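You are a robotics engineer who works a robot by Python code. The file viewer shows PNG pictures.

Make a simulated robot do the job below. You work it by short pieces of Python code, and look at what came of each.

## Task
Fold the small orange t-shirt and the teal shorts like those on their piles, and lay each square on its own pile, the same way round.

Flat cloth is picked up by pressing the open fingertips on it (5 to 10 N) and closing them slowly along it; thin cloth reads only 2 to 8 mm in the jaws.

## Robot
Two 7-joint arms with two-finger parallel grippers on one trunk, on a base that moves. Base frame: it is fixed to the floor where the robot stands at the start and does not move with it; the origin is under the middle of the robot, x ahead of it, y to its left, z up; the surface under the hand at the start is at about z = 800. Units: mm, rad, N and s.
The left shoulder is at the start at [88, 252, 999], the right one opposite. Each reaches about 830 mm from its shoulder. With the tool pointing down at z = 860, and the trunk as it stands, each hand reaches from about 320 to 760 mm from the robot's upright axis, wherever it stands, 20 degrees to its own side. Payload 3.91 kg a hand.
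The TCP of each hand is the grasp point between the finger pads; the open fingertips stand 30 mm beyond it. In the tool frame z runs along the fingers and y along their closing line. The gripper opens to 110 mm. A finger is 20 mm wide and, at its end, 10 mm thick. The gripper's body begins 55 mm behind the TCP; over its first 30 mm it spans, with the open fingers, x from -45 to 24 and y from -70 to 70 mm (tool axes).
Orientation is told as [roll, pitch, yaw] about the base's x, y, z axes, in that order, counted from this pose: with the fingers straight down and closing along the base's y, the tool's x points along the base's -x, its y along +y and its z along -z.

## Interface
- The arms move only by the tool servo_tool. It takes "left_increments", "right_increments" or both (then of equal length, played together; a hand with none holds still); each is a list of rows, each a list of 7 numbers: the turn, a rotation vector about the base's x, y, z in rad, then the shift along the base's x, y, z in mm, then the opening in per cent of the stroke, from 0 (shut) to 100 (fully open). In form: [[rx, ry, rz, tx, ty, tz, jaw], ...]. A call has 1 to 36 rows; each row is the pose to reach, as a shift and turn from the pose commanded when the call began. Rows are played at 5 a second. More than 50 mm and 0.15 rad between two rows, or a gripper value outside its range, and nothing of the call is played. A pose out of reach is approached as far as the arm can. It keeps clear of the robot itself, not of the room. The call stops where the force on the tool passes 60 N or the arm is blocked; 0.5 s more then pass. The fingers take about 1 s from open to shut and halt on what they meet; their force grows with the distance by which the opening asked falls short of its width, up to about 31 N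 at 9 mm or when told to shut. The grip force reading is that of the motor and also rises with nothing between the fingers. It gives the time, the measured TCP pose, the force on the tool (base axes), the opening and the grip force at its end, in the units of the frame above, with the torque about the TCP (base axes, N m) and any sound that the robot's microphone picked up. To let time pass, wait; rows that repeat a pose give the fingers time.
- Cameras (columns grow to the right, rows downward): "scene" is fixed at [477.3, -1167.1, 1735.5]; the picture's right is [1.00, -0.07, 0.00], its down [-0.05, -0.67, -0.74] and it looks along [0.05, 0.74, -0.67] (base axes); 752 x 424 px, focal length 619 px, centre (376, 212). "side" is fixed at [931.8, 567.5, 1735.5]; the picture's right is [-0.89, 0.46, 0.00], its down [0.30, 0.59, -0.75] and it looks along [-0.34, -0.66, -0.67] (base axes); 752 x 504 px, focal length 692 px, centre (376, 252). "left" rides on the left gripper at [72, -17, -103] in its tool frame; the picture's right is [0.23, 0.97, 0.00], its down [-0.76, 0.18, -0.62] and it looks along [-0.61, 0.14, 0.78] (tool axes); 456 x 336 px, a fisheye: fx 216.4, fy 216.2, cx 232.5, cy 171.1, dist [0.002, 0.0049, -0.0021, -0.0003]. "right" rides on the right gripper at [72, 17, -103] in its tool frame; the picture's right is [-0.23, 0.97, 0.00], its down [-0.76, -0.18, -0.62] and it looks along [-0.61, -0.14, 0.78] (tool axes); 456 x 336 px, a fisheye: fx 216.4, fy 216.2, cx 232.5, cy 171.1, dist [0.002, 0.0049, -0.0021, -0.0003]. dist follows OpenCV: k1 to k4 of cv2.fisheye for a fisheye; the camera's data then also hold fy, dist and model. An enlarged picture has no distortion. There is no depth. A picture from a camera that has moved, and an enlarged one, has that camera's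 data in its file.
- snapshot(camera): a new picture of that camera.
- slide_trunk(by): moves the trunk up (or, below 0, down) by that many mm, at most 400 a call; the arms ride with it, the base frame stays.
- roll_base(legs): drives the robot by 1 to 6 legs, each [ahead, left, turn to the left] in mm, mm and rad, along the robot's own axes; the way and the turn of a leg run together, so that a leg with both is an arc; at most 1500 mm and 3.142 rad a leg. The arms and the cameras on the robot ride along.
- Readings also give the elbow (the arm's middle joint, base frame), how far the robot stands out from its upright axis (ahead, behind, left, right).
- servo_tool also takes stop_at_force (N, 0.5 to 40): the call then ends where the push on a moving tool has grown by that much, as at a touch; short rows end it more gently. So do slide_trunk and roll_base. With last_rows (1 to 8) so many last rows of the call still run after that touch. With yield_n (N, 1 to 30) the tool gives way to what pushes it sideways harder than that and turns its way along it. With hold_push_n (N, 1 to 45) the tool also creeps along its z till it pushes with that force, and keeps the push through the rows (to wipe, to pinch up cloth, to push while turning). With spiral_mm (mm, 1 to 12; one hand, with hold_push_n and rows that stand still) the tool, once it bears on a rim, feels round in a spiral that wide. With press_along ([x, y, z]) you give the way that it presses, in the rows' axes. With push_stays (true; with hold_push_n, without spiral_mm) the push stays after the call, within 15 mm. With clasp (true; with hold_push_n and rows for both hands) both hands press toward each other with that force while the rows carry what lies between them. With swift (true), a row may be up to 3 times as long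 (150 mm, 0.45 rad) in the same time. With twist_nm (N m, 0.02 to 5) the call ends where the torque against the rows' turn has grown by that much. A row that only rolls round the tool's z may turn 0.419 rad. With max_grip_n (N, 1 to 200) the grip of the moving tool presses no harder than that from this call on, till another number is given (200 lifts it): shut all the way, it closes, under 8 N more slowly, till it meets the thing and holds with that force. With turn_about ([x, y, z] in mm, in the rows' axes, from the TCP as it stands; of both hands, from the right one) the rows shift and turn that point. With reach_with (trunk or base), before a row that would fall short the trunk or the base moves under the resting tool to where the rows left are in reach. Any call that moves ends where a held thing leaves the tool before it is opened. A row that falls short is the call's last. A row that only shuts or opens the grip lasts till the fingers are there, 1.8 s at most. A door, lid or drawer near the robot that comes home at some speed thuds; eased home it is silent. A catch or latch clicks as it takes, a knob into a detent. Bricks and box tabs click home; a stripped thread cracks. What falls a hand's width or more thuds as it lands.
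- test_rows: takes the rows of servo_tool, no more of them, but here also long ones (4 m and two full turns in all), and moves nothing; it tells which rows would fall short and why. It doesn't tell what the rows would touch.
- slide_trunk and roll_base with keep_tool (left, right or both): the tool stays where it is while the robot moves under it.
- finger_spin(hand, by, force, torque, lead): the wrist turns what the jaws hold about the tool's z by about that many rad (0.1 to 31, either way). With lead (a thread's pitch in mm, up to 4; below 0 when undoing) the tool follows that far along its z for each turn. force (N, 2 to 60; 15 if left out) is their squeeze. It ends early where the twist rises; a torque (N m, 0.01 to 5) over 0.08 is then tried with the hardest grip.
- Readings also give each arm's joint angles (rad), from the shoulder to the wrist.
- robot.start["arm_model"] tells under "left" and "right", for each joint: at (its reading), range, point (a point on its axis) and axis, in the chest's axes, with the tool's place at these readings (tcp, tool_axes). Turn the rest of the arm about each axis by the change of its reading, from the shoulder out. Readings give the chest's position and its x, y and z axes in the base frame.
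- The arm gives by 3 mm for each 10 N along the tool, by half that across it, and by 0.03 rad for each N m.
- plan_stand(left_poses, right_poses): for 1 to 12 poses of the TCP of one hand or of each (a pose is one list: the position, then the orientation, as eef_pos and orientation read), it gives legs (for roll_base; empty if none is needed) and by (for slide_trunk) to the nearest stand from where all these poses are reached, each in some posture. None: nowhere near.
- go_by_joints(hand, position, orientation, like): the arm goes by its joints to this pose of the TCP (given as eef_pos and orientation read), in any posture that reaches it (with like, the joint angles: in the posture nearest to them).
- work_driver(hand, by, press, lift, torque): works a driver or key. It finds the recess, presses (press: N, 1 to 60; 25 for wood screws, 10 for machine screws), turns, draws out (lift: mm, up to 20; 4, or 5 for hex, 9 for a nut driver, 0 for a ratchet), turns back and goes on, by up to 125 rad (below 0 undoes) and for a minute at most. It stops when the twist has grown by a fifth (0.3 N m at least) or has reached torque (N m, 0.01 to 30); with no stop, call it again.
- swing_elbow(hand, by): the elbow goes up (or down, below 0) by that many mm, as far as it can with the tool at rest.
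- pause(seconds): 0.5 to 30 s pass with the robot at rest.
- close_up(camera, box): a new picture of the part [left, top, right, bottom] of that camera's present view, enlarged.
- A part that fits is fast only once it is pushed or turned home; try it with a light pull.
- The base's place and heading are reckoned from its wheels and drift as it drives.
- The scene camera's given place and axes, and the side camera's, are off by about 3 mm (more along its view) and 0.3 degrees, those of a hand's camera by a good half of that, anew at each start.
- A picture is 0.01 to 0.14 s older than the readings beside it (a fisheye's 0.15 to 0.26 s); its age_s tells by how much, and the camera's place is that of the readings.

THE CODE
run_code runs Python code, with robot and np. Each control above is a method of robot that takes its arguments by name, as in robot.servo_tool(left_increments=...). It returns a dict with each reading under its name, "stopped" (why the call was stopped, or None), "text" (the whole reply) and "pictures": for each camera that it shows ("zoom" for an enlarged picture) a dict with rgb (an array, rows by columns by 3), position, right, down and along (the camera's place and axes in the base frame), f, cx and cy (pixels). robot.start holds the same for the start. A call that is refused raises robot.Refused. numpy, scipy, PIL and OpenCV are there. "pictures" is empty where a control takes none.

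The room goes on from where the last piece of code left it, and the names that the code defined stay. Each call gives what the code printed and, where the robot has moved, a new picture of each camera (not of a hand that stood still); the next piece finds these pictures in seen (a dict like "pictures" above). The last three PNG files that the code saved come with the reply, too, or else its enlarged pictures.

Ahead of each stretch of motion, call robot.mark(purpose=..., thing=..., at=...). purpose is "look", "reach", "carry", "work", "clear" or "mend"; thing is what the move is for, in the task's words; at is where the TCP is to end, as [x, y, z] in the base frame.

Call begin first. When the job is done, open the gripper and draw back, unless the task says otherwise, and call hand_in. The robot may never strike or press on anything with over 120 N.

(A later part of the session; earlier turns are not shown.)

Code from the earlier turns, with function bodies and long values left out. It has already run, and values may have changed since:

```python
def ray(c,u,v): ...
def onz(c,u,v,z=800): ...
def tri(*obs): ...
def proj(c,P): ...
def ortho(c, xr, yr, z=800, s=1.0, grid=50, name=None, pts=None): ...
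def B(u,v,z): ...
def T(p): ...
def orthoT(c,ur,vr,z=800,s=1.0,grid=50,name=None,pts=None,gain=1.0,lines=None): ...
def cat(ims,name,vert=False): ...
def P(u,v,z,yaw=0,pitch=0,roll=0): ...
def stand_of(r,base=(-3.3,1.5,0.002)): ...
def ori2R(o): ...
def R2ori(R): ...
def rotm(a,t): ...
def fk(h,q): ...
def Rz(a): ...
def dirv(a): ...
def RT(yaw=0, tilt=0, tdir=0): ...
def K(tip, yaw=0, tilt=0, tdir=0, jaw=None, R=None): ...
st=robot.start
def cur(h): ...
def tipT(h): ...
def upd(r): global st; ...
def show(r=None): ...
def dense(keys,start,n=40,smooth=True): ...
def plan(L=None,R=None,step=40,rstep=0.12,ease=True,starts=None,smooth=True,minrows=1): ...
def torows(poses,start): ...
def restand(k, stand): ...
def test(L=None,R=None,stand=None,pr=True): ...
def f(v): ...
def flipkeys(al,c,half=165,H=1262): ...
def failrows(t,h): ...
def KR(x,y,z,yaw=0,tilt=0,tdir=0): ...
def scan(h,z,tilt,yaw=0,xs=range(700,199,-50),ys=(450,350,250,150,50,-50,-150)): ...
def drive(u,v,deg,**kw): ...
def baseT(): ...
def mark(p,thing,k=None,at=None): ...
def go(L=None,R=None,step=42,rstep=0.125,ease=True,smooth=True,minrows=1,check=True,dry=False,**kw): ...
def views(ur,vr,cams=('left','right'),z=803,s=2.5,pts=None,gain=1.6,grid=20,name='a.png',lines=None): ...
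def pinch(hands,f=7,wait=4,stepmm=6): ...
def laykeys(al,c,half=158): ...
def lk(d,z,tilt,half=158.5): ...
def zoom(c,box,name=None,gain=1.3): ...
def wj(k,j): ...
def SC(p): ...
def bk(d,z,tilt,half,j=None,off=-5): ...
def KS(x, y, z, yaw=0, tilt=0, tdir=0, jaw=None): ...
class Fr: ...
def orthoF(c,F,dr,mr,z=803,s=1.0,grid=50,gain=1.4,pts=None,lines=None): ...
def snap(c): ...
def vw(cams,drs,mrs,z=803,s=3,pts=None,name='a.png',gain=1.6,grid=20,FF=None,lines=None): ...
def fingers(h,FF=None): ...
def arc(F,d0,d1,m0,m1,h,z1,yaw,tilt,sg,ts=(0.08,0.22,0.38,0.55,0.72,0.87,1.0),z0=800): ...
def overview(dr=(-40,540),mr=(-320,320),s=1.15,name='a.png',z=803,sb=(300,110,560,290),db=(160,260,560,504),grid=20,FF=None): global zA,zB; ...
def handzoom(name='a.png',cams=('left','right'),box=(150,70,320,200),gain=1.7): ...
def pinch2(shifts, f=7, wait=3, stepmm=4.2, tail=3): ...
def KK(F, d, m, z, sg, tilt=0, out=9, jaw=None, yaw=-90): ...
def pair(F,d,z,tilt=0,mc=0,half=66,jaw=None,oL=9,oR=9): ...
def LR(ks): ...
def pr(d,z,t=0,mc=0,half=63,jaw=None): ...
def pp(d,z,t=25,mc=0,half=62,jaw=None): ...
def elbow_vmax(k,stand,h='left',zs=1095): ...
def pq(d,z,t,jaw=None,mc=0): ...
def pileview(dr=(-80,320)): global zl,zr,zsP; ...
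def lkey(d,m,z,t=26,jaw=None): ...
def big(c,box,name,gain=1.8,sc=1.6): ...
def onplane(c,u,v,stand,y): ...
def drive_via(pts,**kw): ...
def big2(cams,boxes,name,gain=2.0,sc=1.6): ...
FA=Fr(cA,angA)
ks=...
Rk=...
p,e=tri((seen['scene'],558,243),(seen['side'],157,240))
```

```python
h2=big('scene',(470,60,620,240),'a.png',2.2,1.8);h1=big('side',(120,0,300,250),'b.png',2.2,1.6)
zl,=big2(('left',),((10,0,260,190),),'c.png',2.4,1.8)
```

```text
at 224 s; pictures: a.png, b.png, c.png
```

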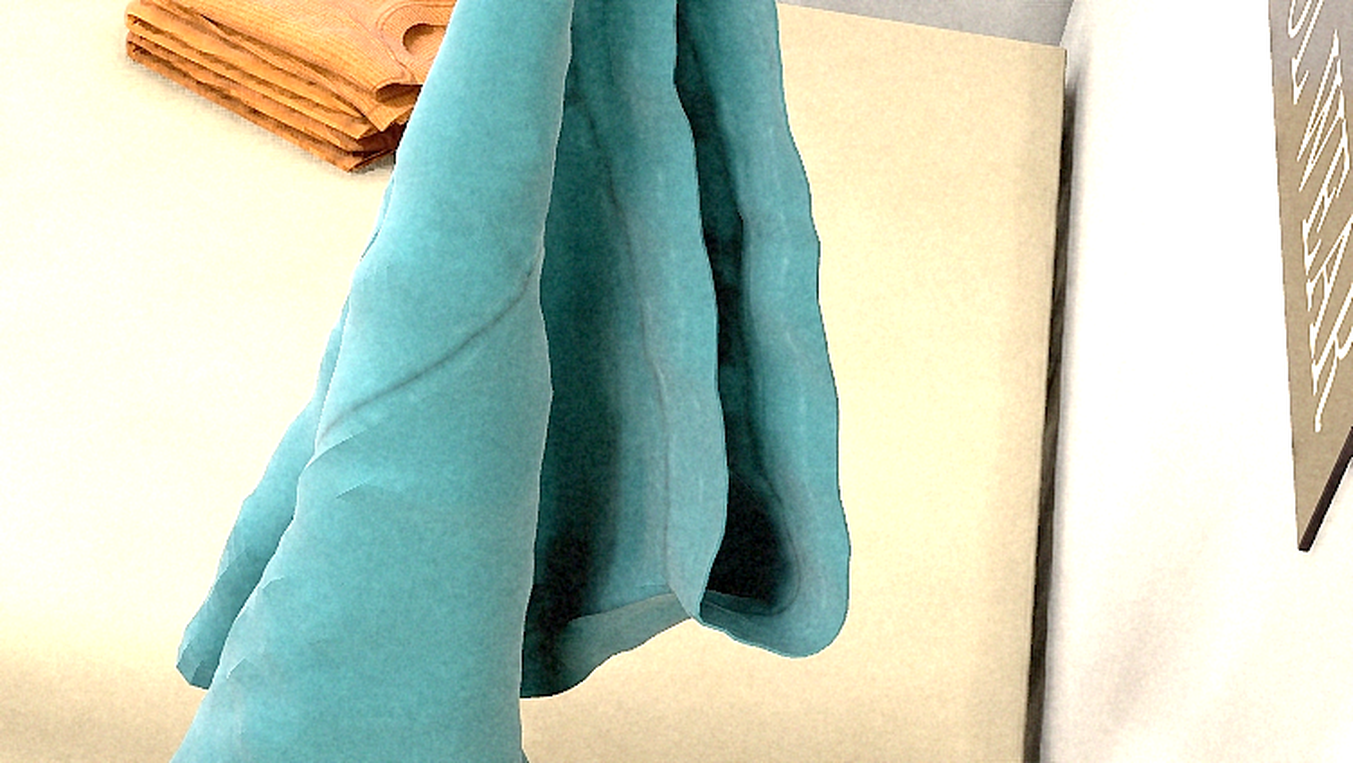

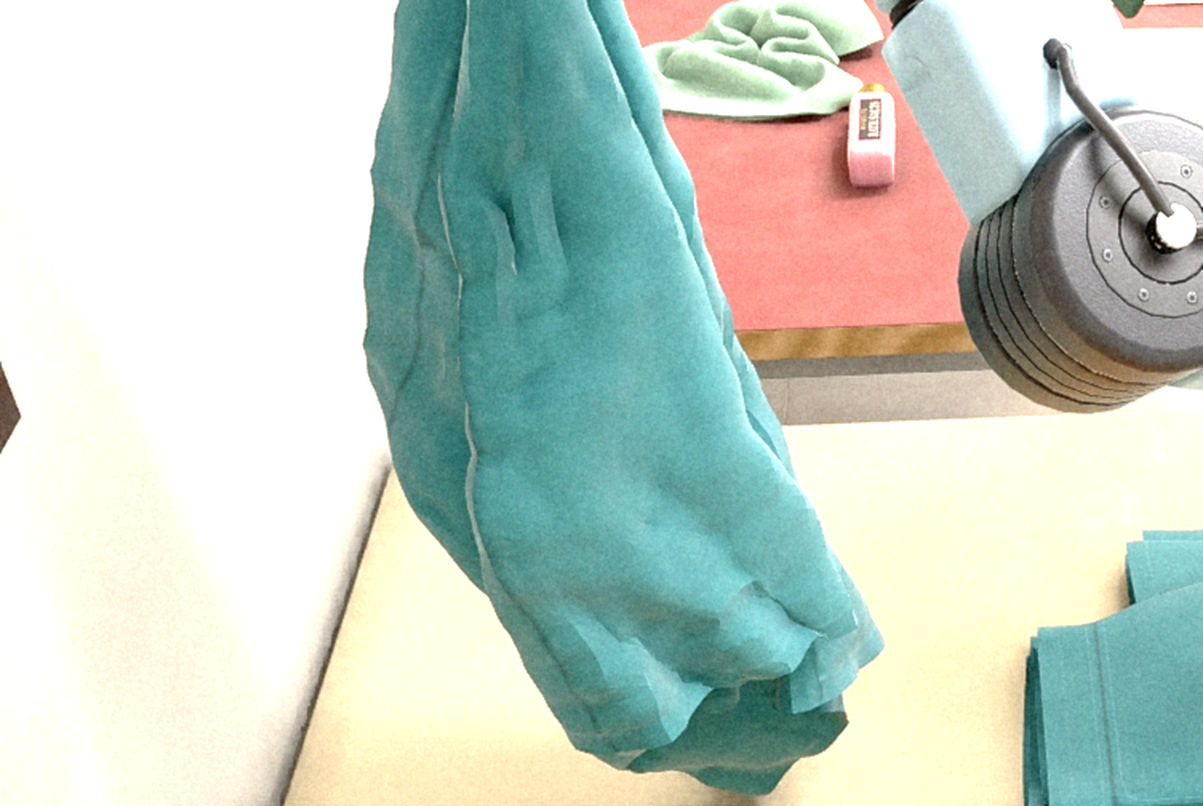

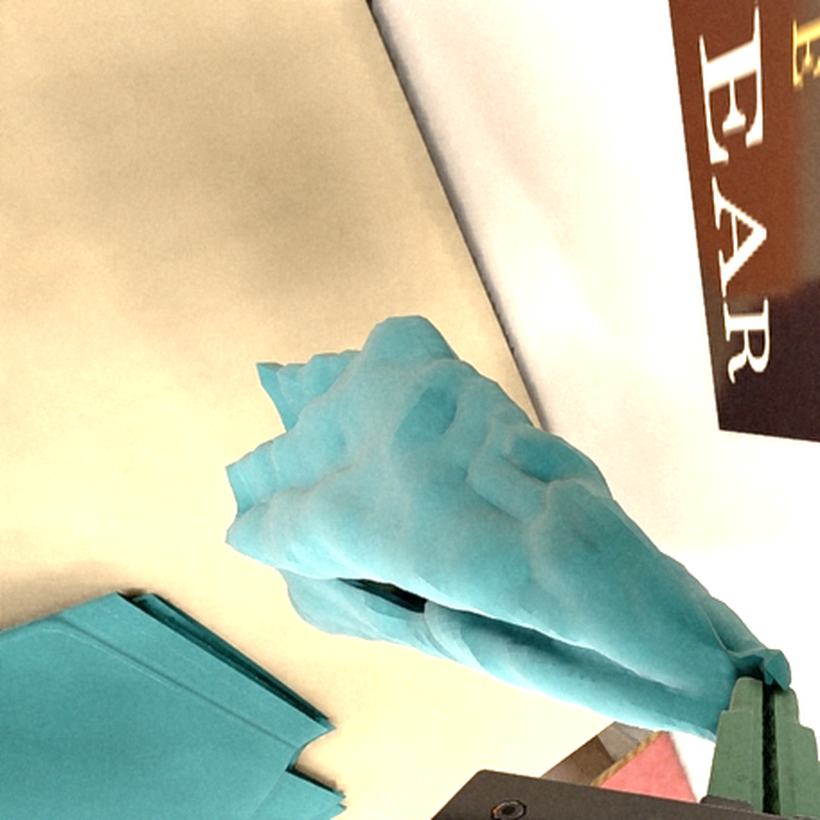

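```python
Atip=B(*tipT('left'))+B(0,18,0)
for nm,uv in(('B',(698,615)),('far loop',(810,655)),('seam end',(540,692))):
    o,d=ray(h2,uv[0]/1.8,uv[1]/1.8)
    for t in np.arange(950,1350,50): 
        q=o+d*t;print(nm,np.round(T(q)),round(np.linalg.norm(q-Atip)),np.round(proj(h1,q)*1.6)) if nm=='B' else None
for yaw,td,tl in((-150,-55,60),(-165,-70,60),(-135,-40,60)):
    test([KS(620,150,1450,(yaw-93)/2,56,td/2),KS(590,60,1485,yaw,tl,td)],None)
```

```text
B [ 917. -156. 1130.] 319 [454. 377.]
B [ 918. -118. 1098.] 346 [453. 469.]
B [ 919.  -79. 1066.] 378 [452. 563.]
B [ 920.  -40. 1035.] 413 [451. 658.]
B [ 922.   -2. 1003.] 451 [449. 755.]
B [923.  37. 971.] 491 [448. 852.]
B [924.  75. 939.] 533 [447. 951.]
B [925. 114. 907.] 576 [ 445. 1051.]
None every row is in reach
None every row is in reach
None every row is in reach
at 224 s; pictures: scene, side
```

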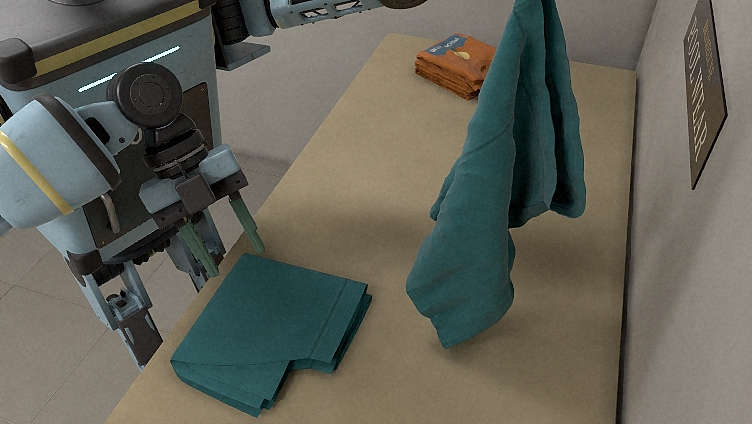

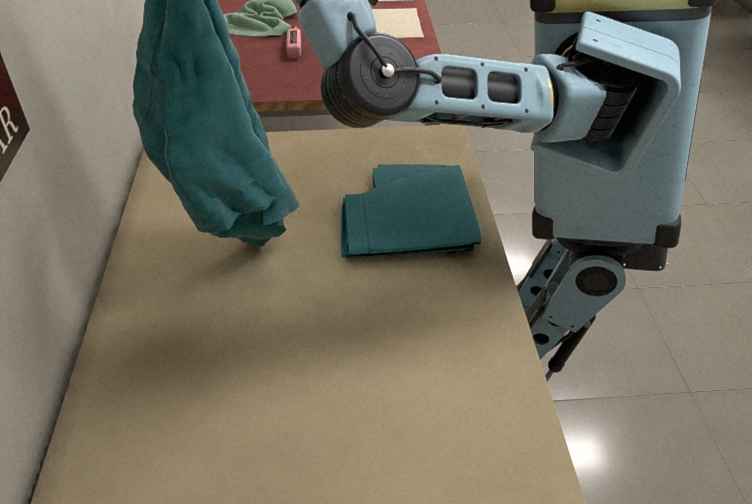

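```python
Lk=[KS(600,170,1475,-115,57,-20),KS(545,110,1490,-170,60,-75)]
mark('carry','teal shorts',at=B(530,330,1505))
r=go(Lk,None,step=30,rstep=0.09)
r=drive(-10,230,0);print(r['stopped'],baseT());show()
h2=big('scene',(300,0,560,260),'a.png',2.0,1.6);h1=big('side',(200,0,560,450),'b.png',2.0,1.6)
```

```text
None [-20.7 227.1   0.4]
t 232.7 stopped: None base [69.7, 217.1, -0.394]
  left tip [ 520.   338.  1492.9] F [0.1, 0.1, -2.4] w 2.9 g 24.6 q [ 1.95  0.31 -0.51  0.96  1.66 -1.71 -2.1 ] elb [ 294.  568. 1353.]
  right tip [ 444.2  117.2 1189.1] F [0.3, -0.1, 0.0] w 50.0 g 0.0 q [ 1.87  0.58 -1.34  2.02 -1.84  1.7  -1.27] elb [ 283. -182. 1305.]
at 234 s; pictures: scene, right, left, side, a.png, b.png
```

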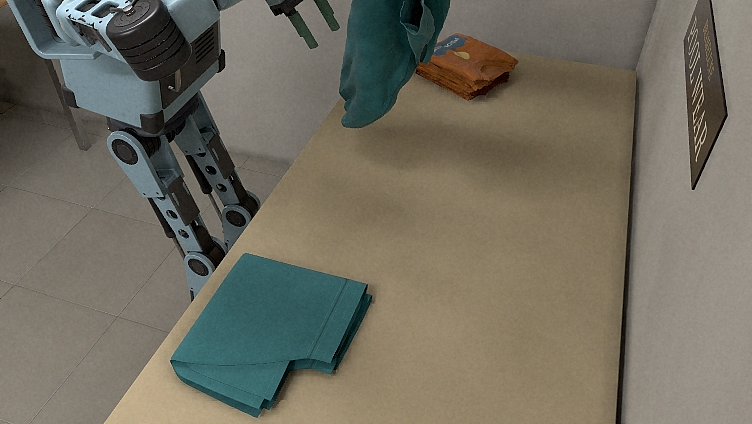

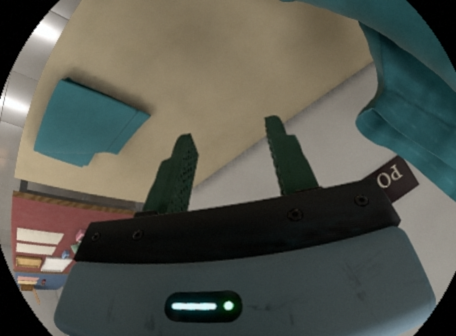

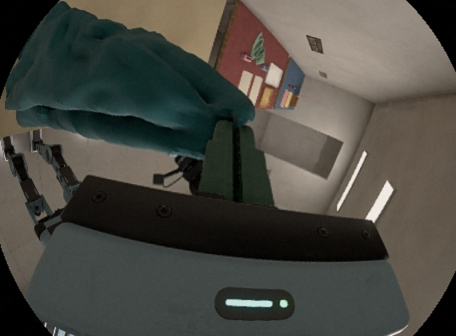

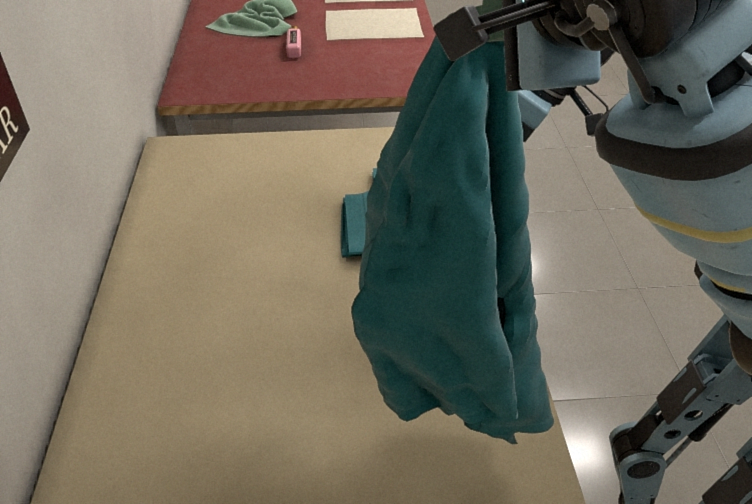

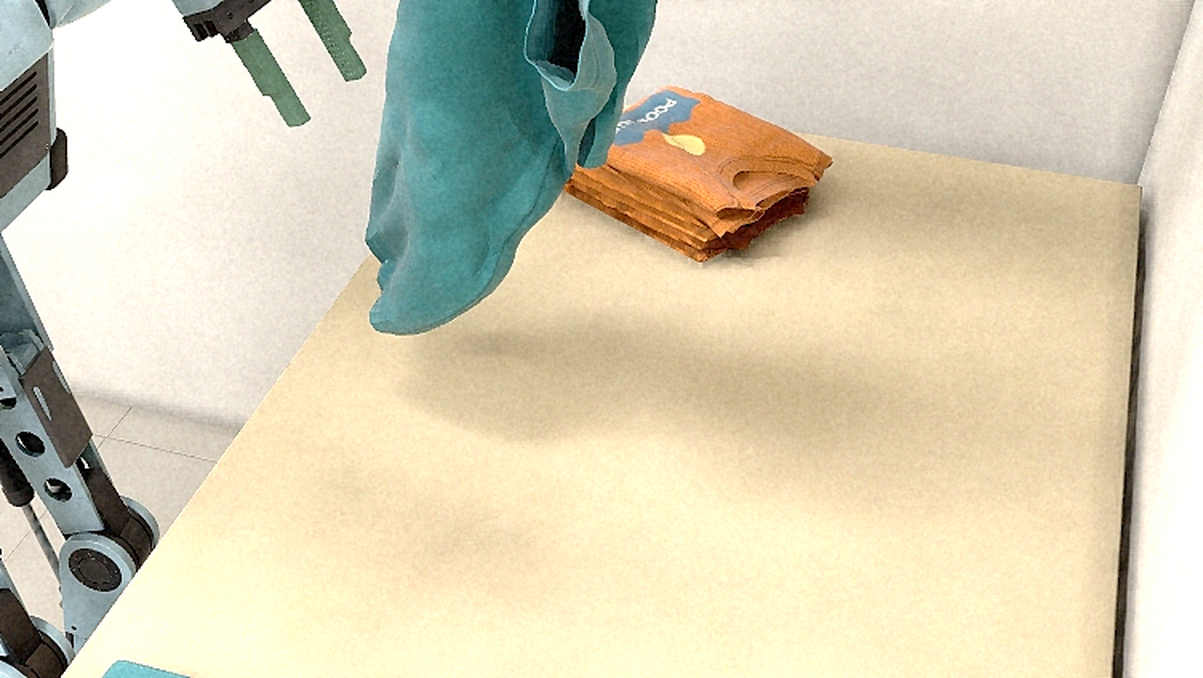

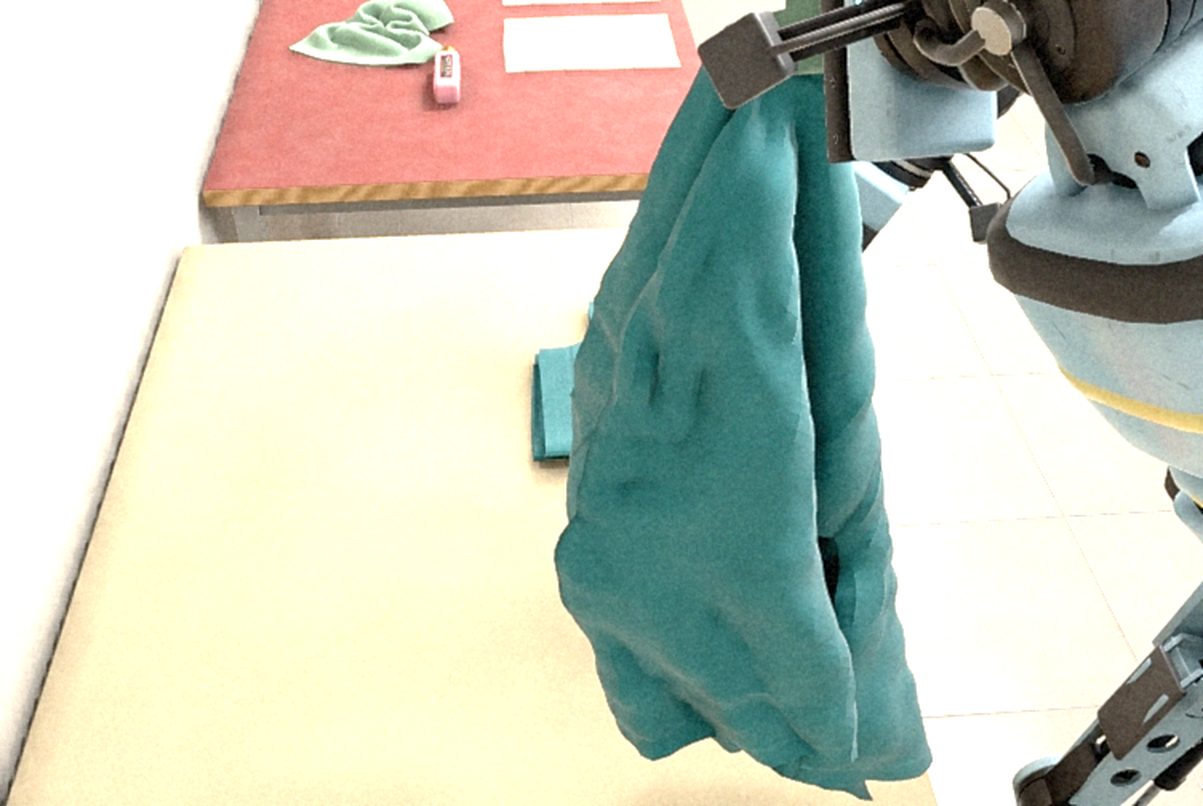

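```python
mark('reach','teal shorts',K((555,270,1135),-90,70,90))
r=go(None,[K((490,110,1170),-60,35,45,jaw=60),K((550,160,1150),-90,68,90,jaw=70)],step=36);show()
zr,=big2(('right',),((130,0,380,200),),'a.png',2.4,1.8);h2=big('scene',(370,0,480,80),'b.png',2.0,1.4)
```

```text
t 239.1 stopped: None base [69.7, 217.4, -0.394]
  left tip [ 519.6  339.  1493.2] F [0.3, 0.0, -2.3] w 2.9 g 24.8 q [ 1.95  0.31 -0.51  0.96  1.66 -1.71 -2.1 ] elb [ 293.  569. 1353.]
  right tip [ 549.2  161.  1150. ] F [0.3, -0.1, -0.3] w 69.8 g 0.0 q [ 1.33  0.52 -0.9   1.22 -1.05  1.24 -1.07] elb [ 278. -168. 1157.]
at 239 s; pictures: scene, right, side, a.png, b.png
```

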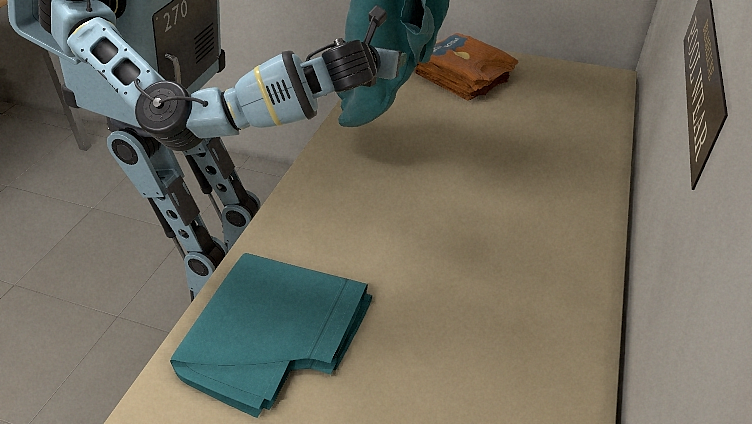

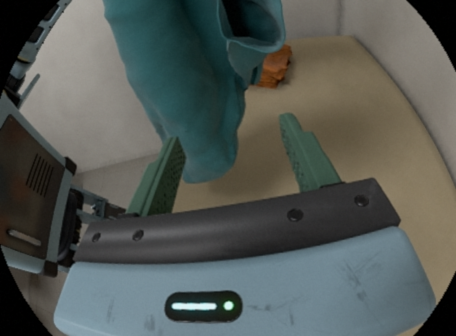

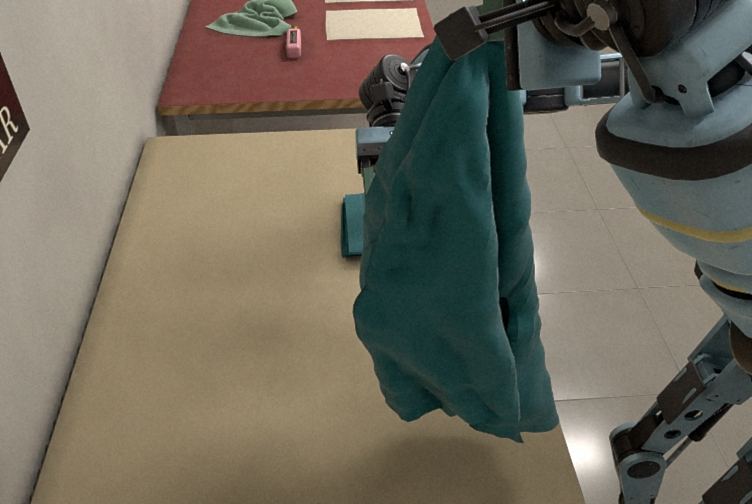

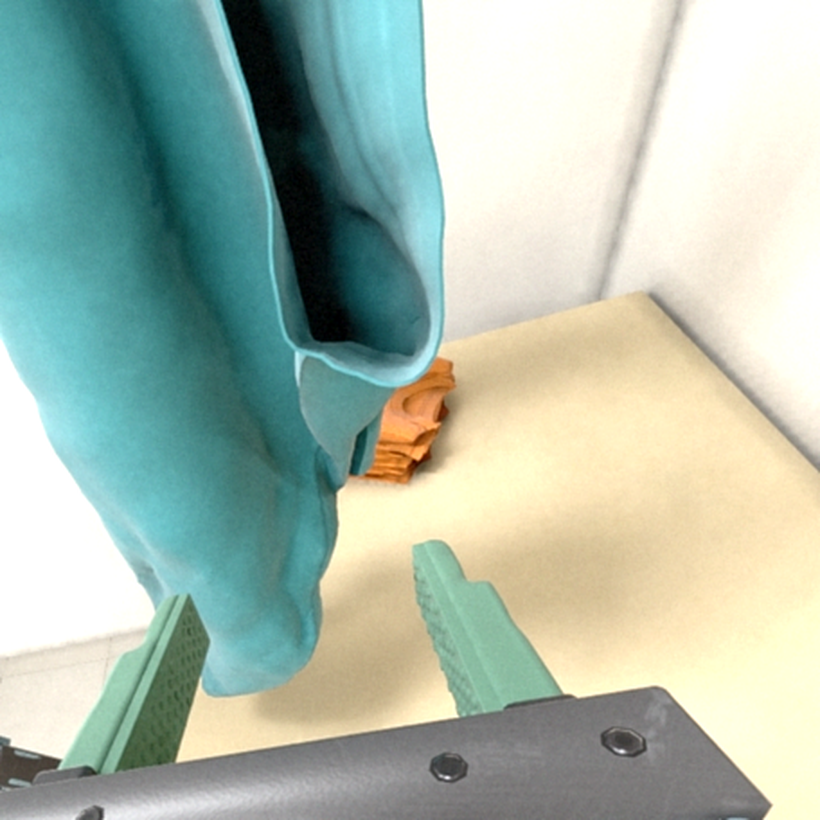

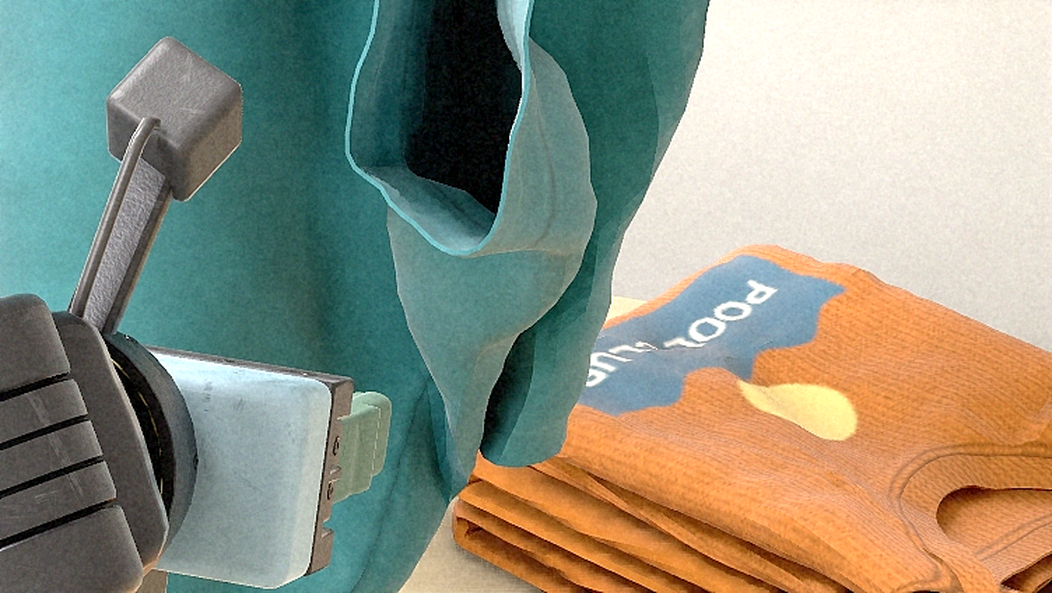

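```python
zr_a=zr
p,e=tri((zr_a,298/1.8,349/1.8),(h2,352/1.4,168/1.4));print('kink',T(p),e)
p,e=tri((zr_a,400/1.8,386/1.8),(h2,470/1.4,254/1.4));print('low',T(p),e)
o,d=ray(zr_a,298/1.8,349/1.8)
for t in(180,200,220,240,260): q=T(o+d*t);print(t,np.round(q),round(np.linalg.norm(q-tipT('left'))))
```

```text
kink [ 559.11215648  256.88973572 1177.11405809] [0.5, 0.5]
low [ 595.52559407  247.29885323 1160.53510953] [2.1, 2.1]
180 [ 560.  227. 1191.] 325
200 [ 560.  245. 1182.] 327
220 [ 559.  263. 1174.] 331
240 [ 558.  281. 1165.] 336
260 [ 557.  299. 1156.] 341
at 239 s; pictures: none, as the robot has not moved
```

```python
Rg=RT(-90,68,90);zt_=T(Rg[:,2]*1e3)/1e3;xt_=T(Rg[:,0]*1e3)/1e3;print(zt_,xt_)
kink=np.array([560,257,1177.])
r=go(None,[K(kink+14*xt_-28*zt_,R=Rg,jaw=30)],step=25);show()
zr,=big2(('right',),((160,30,320,170),),'a.png',2.4,1.8);h2=big('scene',(370,0,480,80),'b.png',2.0,1.4)
```

```text
[ 1.12137756e-16  9.27183855e-01 -3.74606593e-01] [-2.55956496e-16  3.74606593e-01  9.27183855e-01]
t 240.6 stopped: None base [69.7, 217.4, -0.394]
  left tip [ 519.7  338.9 1493. ] F [0.1, 0.2, -2.3] w 2.9 g 24.9 q [ 1.95  0.31 -0.51  0.96  1.66 -1.71 -2.1 ] elb [ 293.  569. 1353.]
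  right tip [ 560.3  236.4 1200.1] F [0.2, -0.2, -0.4] w 29.5 g 0.0 q [ 1.46  0.35 -0.94  1.13 -1.1   1.19 -0.97] elb [ 306. -115. 1189.]
at 241 s; pictures: scene, right, side, a.png, b.png
```

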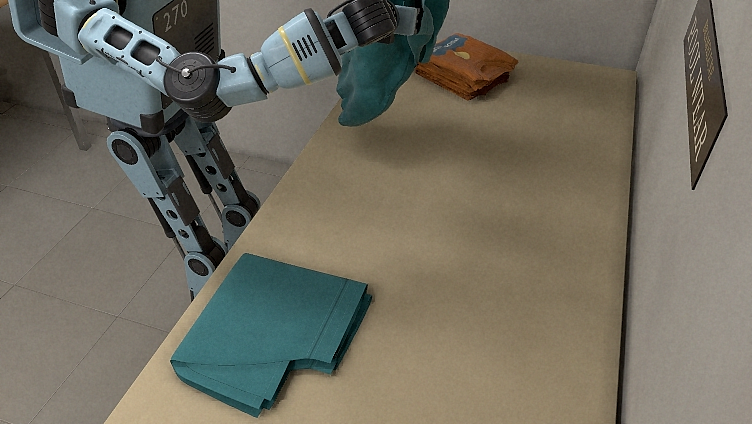

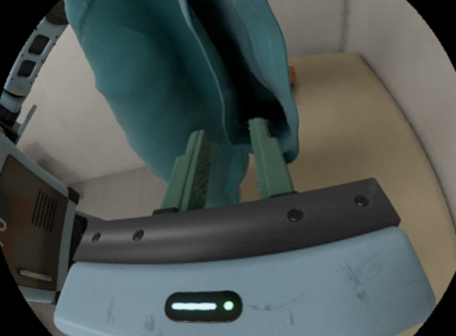

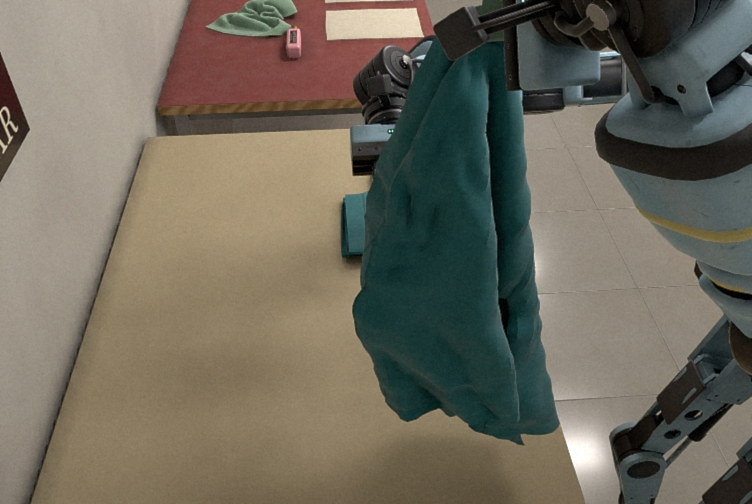

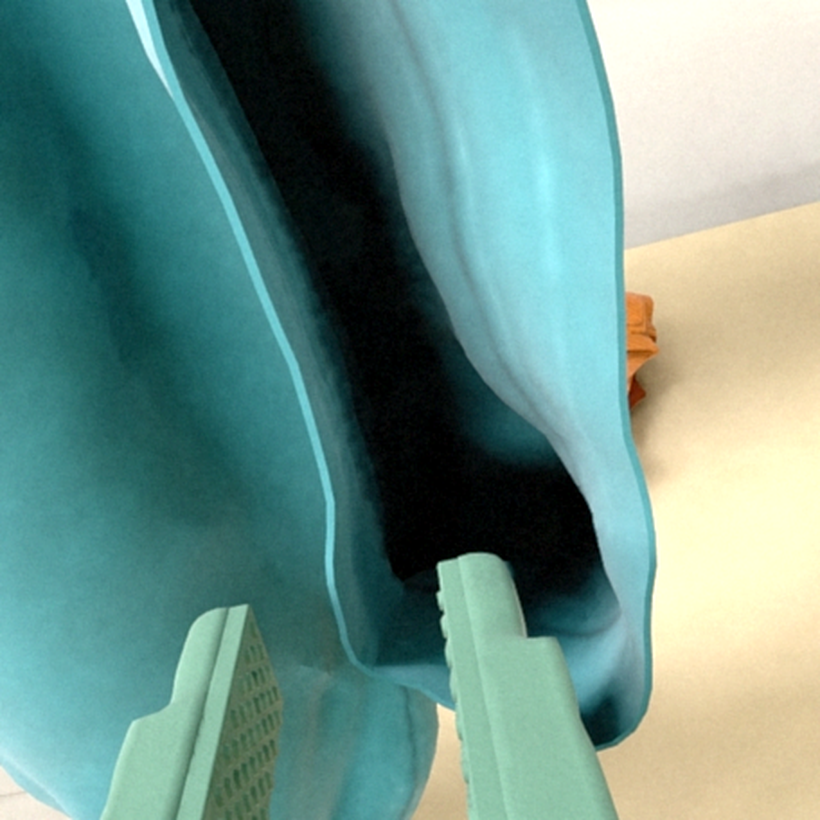

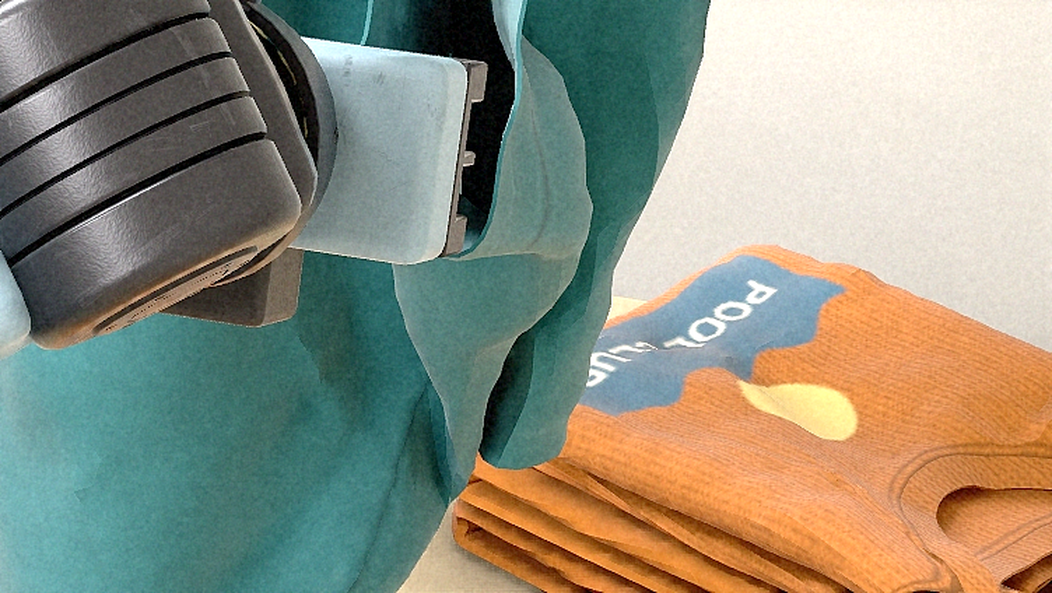

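```python
p,e=tri((zr_a,298/1.8,349/1.8),(zr,358/1.8,664/1.8));kink=T(p);print('kink',kink,e)
p,e=tri((zr_a,400/1.8,386/1.8),(zr,606/1.8,747/1.8));print('low',T(p),e)
tgt=kink+13*xt_+24*zt_+[-1,0,0]
print(tgt,tipT('right'))
r=go(None,[K(tgt,R=Rg,jaw=30)],step=14);show()
zr,=big2(('right',),((160,30,320,170),),'a.png',2.4,1.6)
```

```text
kink [ 557.87606378  241.34167329 1184.37892112] [1.9, 1.9]
low [ 594.41964161  220.58690672 1174.33199113] [3.3, 3.3]
[ 556.87606378  268.46397152 1187.44175299] [ 560.30306932  236.41711992 1200.11117875]
t 241.9 stopped: None base [69.7, 217.4, -0.394]
  left tip [ 519.6  339.  1493.2] F [0.1, -0.1, -2.2] w 2.9 g 24.3 q [ 1.95  0.31 -0.51  0.96  1.66 -1.71 -2.1 ] elb [ 293.  569. 1353.]
  right tip [ 556.4  268.2 1187.5] F [0.3, -0.2, -0.3] w 29.5 g 0.1 q [ 1.45  0.3  -0.96  1.13 -1.13  1.14 -0.96] elb [ 309.  -98. 1183.]
at 242 s; pictures: scene, right, side, a.png
```

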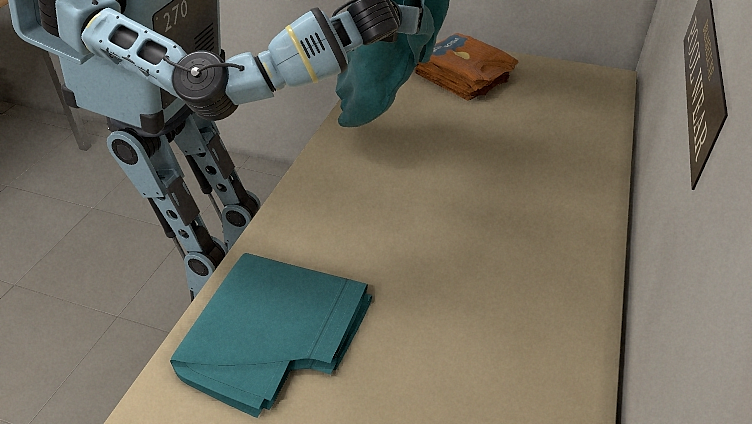

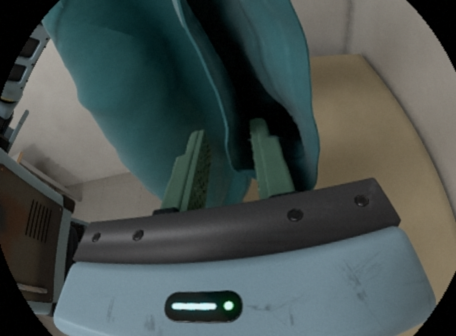

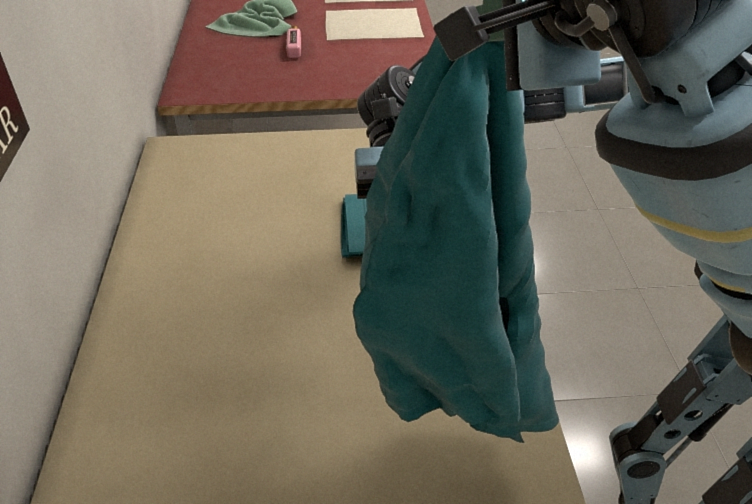

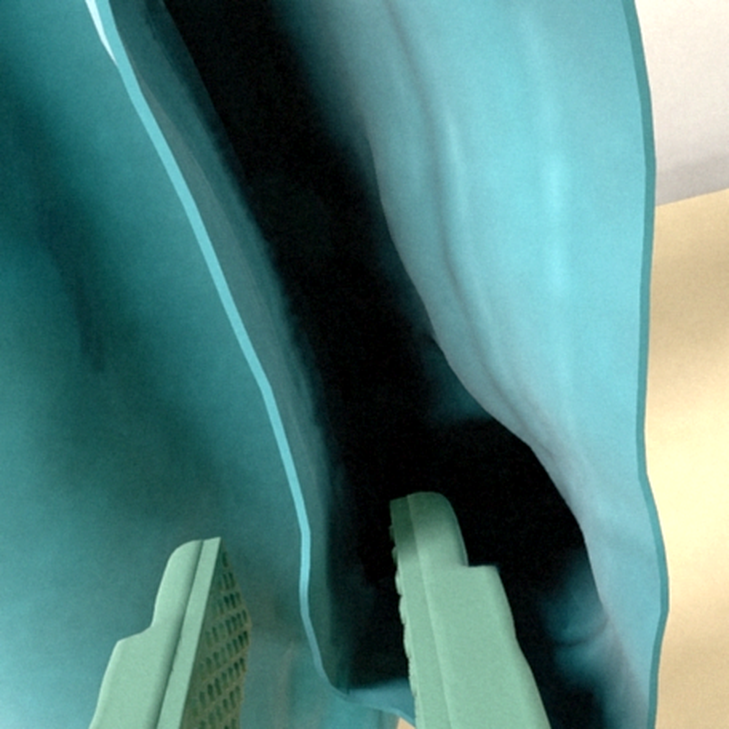

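```python
r=go(None,[wj(cur('right'),0)],minrows=1)
r=upd(robot.servo_tool(right_increments=[[0,0,0,0,0,0,0]]*2));show()
Lk=[K((545,380,1430),-130,52,-38),K((590,400,1345),-90,45,0)]
Rk=[K((570,160,1255),-90,50,52),K((590,62,1345),-90,45,0)]
mark('work','teal shorts',Rk[-1])
r=go(Lk,Rk,step=26,rstep=0.09);show()
zl,zr=big2(('left','right'),((100,0,360,220),(100,0,360,220)),'a.png',2.2,1.4)
```

```text
t 243.9 stopped: None base [69.7, 217.4, -0.394]
  left tip [ 519.6  339.  1493.1] F [0.1, -0.1, -2.1] w 2.9 g 25.1 q [ 1.95  0.31 -0.51  0.96  1.66 -1.71 -2.1 ] elb [ 293.  569. 1353.]
  right tip [ 556.6  268.2 1187.4] F [0.2, -0.1, -0.4] w 2.2 g 30.7 q [ 1.44  0.31 -0.96  1.14 -1.13  1.13 -0.95] elb [ 308. -100. 1182.]
t 248.2 stopped: None base [69.7, 217.4, -0.394]
  left tip [ 590.1  399.6 1345.5] F [-0.3, -0.8, -0.7] w 2.5 g 24.8 q [ 1.82  0.41 -0.91  1.46  0.9  -1.78 -0.81] elb [ 299.  592. 1302.]
  right tip [ 590.6   62.  1345. ] F [0.5, 1.2, -1.5] w 2.2 g 31.3 q [ 2.1   0.53 -1.38  1.47 -1.91  1.52 -0.65] elb [ 271. -167. 1372.]
at 249 s; pictures: scene, right, left, side, a.png
```

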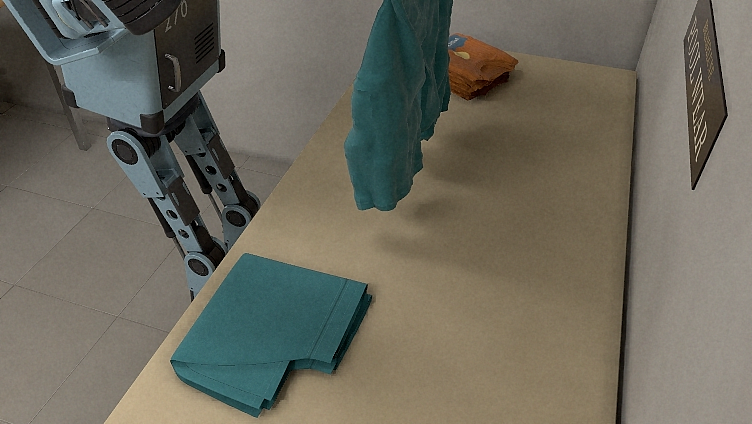

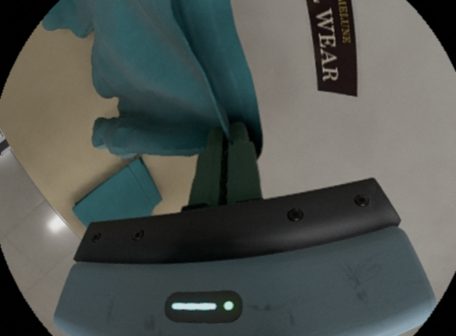

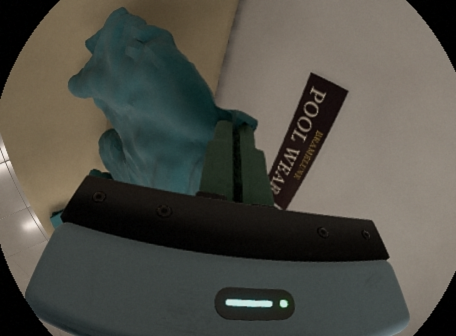

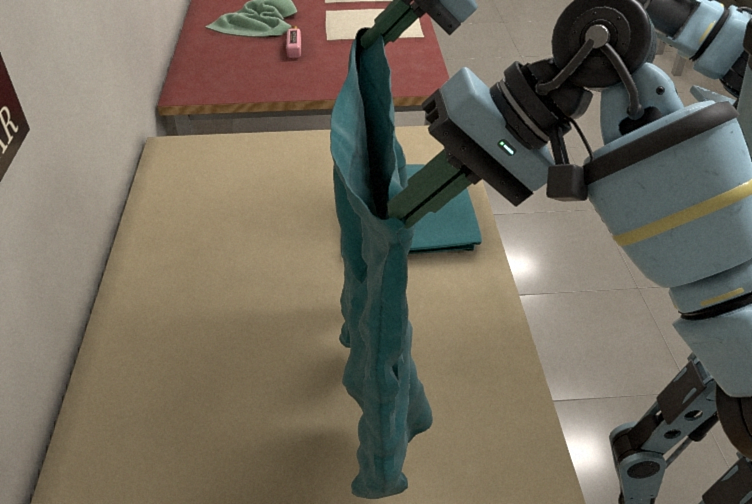

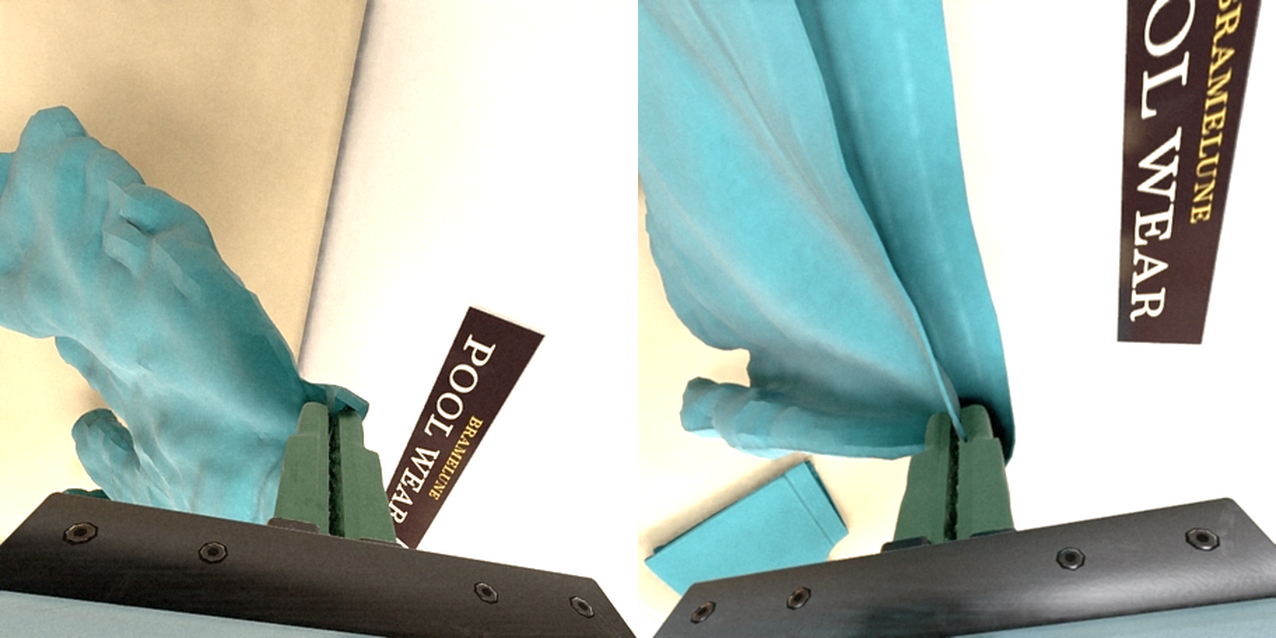

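```python
z=zoom('side',(300,10,470,270));z2_=zoom('side',(300,260,470,504))
cat([np.clip(255*(q['rgb'][:,150:600]/255.*2.2)**0.9,0,255).astype(np.uint8) for q in(z,z2_)],'a.png')
h2=big('scene',(300,0,500,220),'b.png',2.0,1.6)
zl,zr=big2(('left','right'),((30,0,260,220),(20,0,250,200)),'c.png',2.4,1.5)
```

```text
at 256 s; pictures: a.png, b.png, c.png
```

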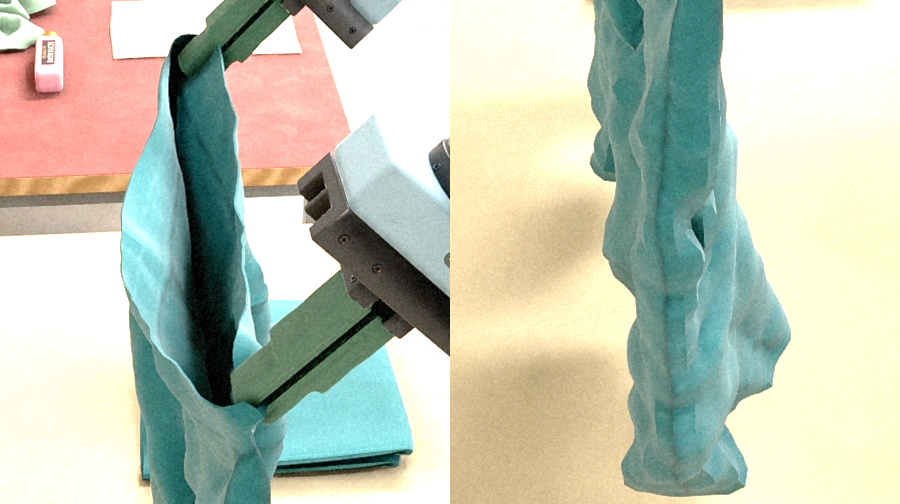

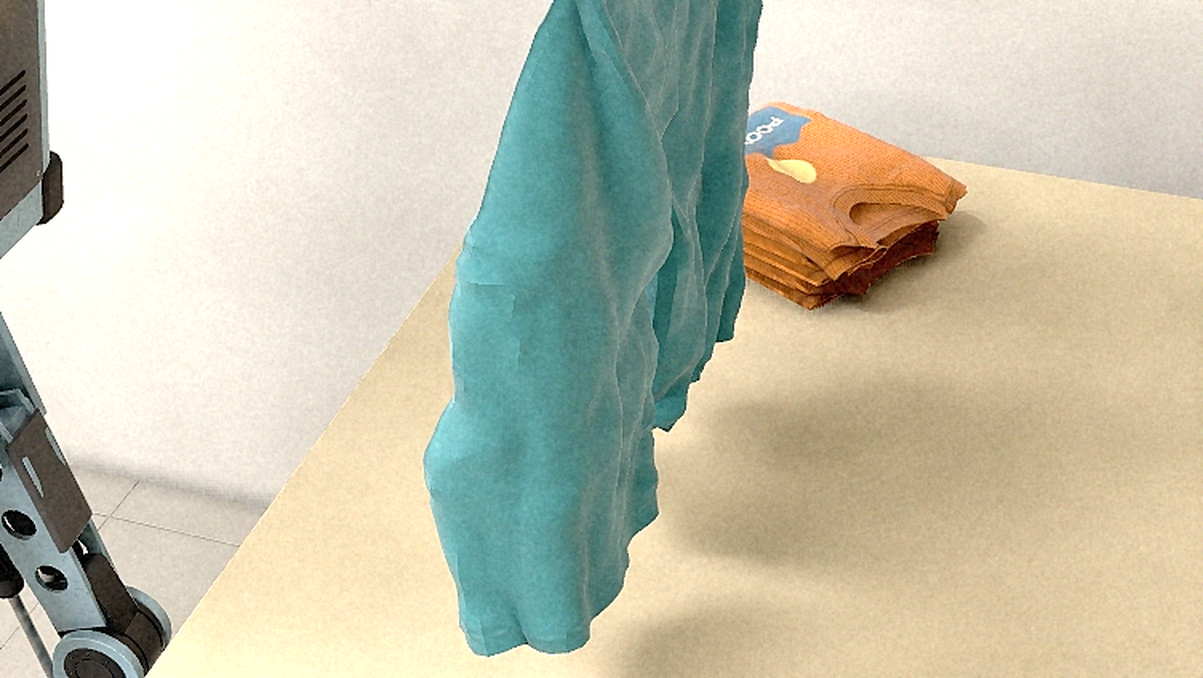

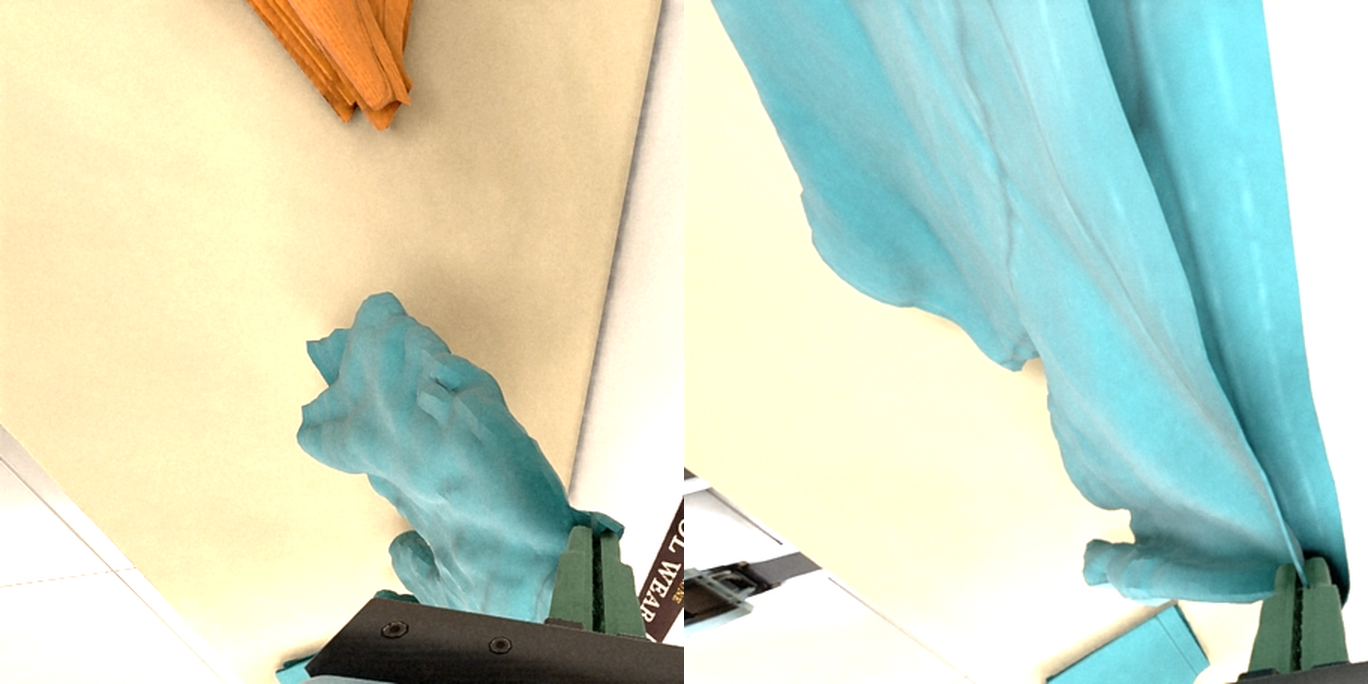

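```python
VC=231
def sp(u,z,t,half=169,vc=None,jaw=None): 
    vc=VC if vc is None else vc
    return K((u,vc+half,z),-90,t,0,jaw),K((u,vc-half,z),-90,t,0,jaw)
path=[sp(790,1325,55),sp(875,1290,62),sp(850,1258,60),sp(790,1215,57),sp(700,1135,52),sp(590,1030,47),sp(500,945,42)]
test(*LR(path),(90,230,0))
mark('work','teal shorts',sp(310,818,40)[0])
r=drive(95,230,0);print(r['stopped'],baseT())
r=go(*LR(path),step=34);show()
```

```text
(90, 230, 0) every row is in reach
None [9.690e+01 2.275e+02 1.000e-01]
t 264.0 stopped: None base [178.3, 171.4, -0.399]
  left tip [500.6 400.4 945.4] F [-0.4, -0.8, 0.0] w 2.5 g 24.1 q [ 0.91  0.79 -1.27  2.36  0.24 -1.6  -0.21] elb [ 285.  699. 1077.]
  right tip [500.9  61.6 944.5] F [0.5, 1.1, -0.8] w 2.2 g 30.9 q [ 1.39  0.8  -1.78  2.36 -2.79  1.5   0.13] elb [ 342. -242. 1166.]
at 264 s; pictures: scene, right, left, side
```

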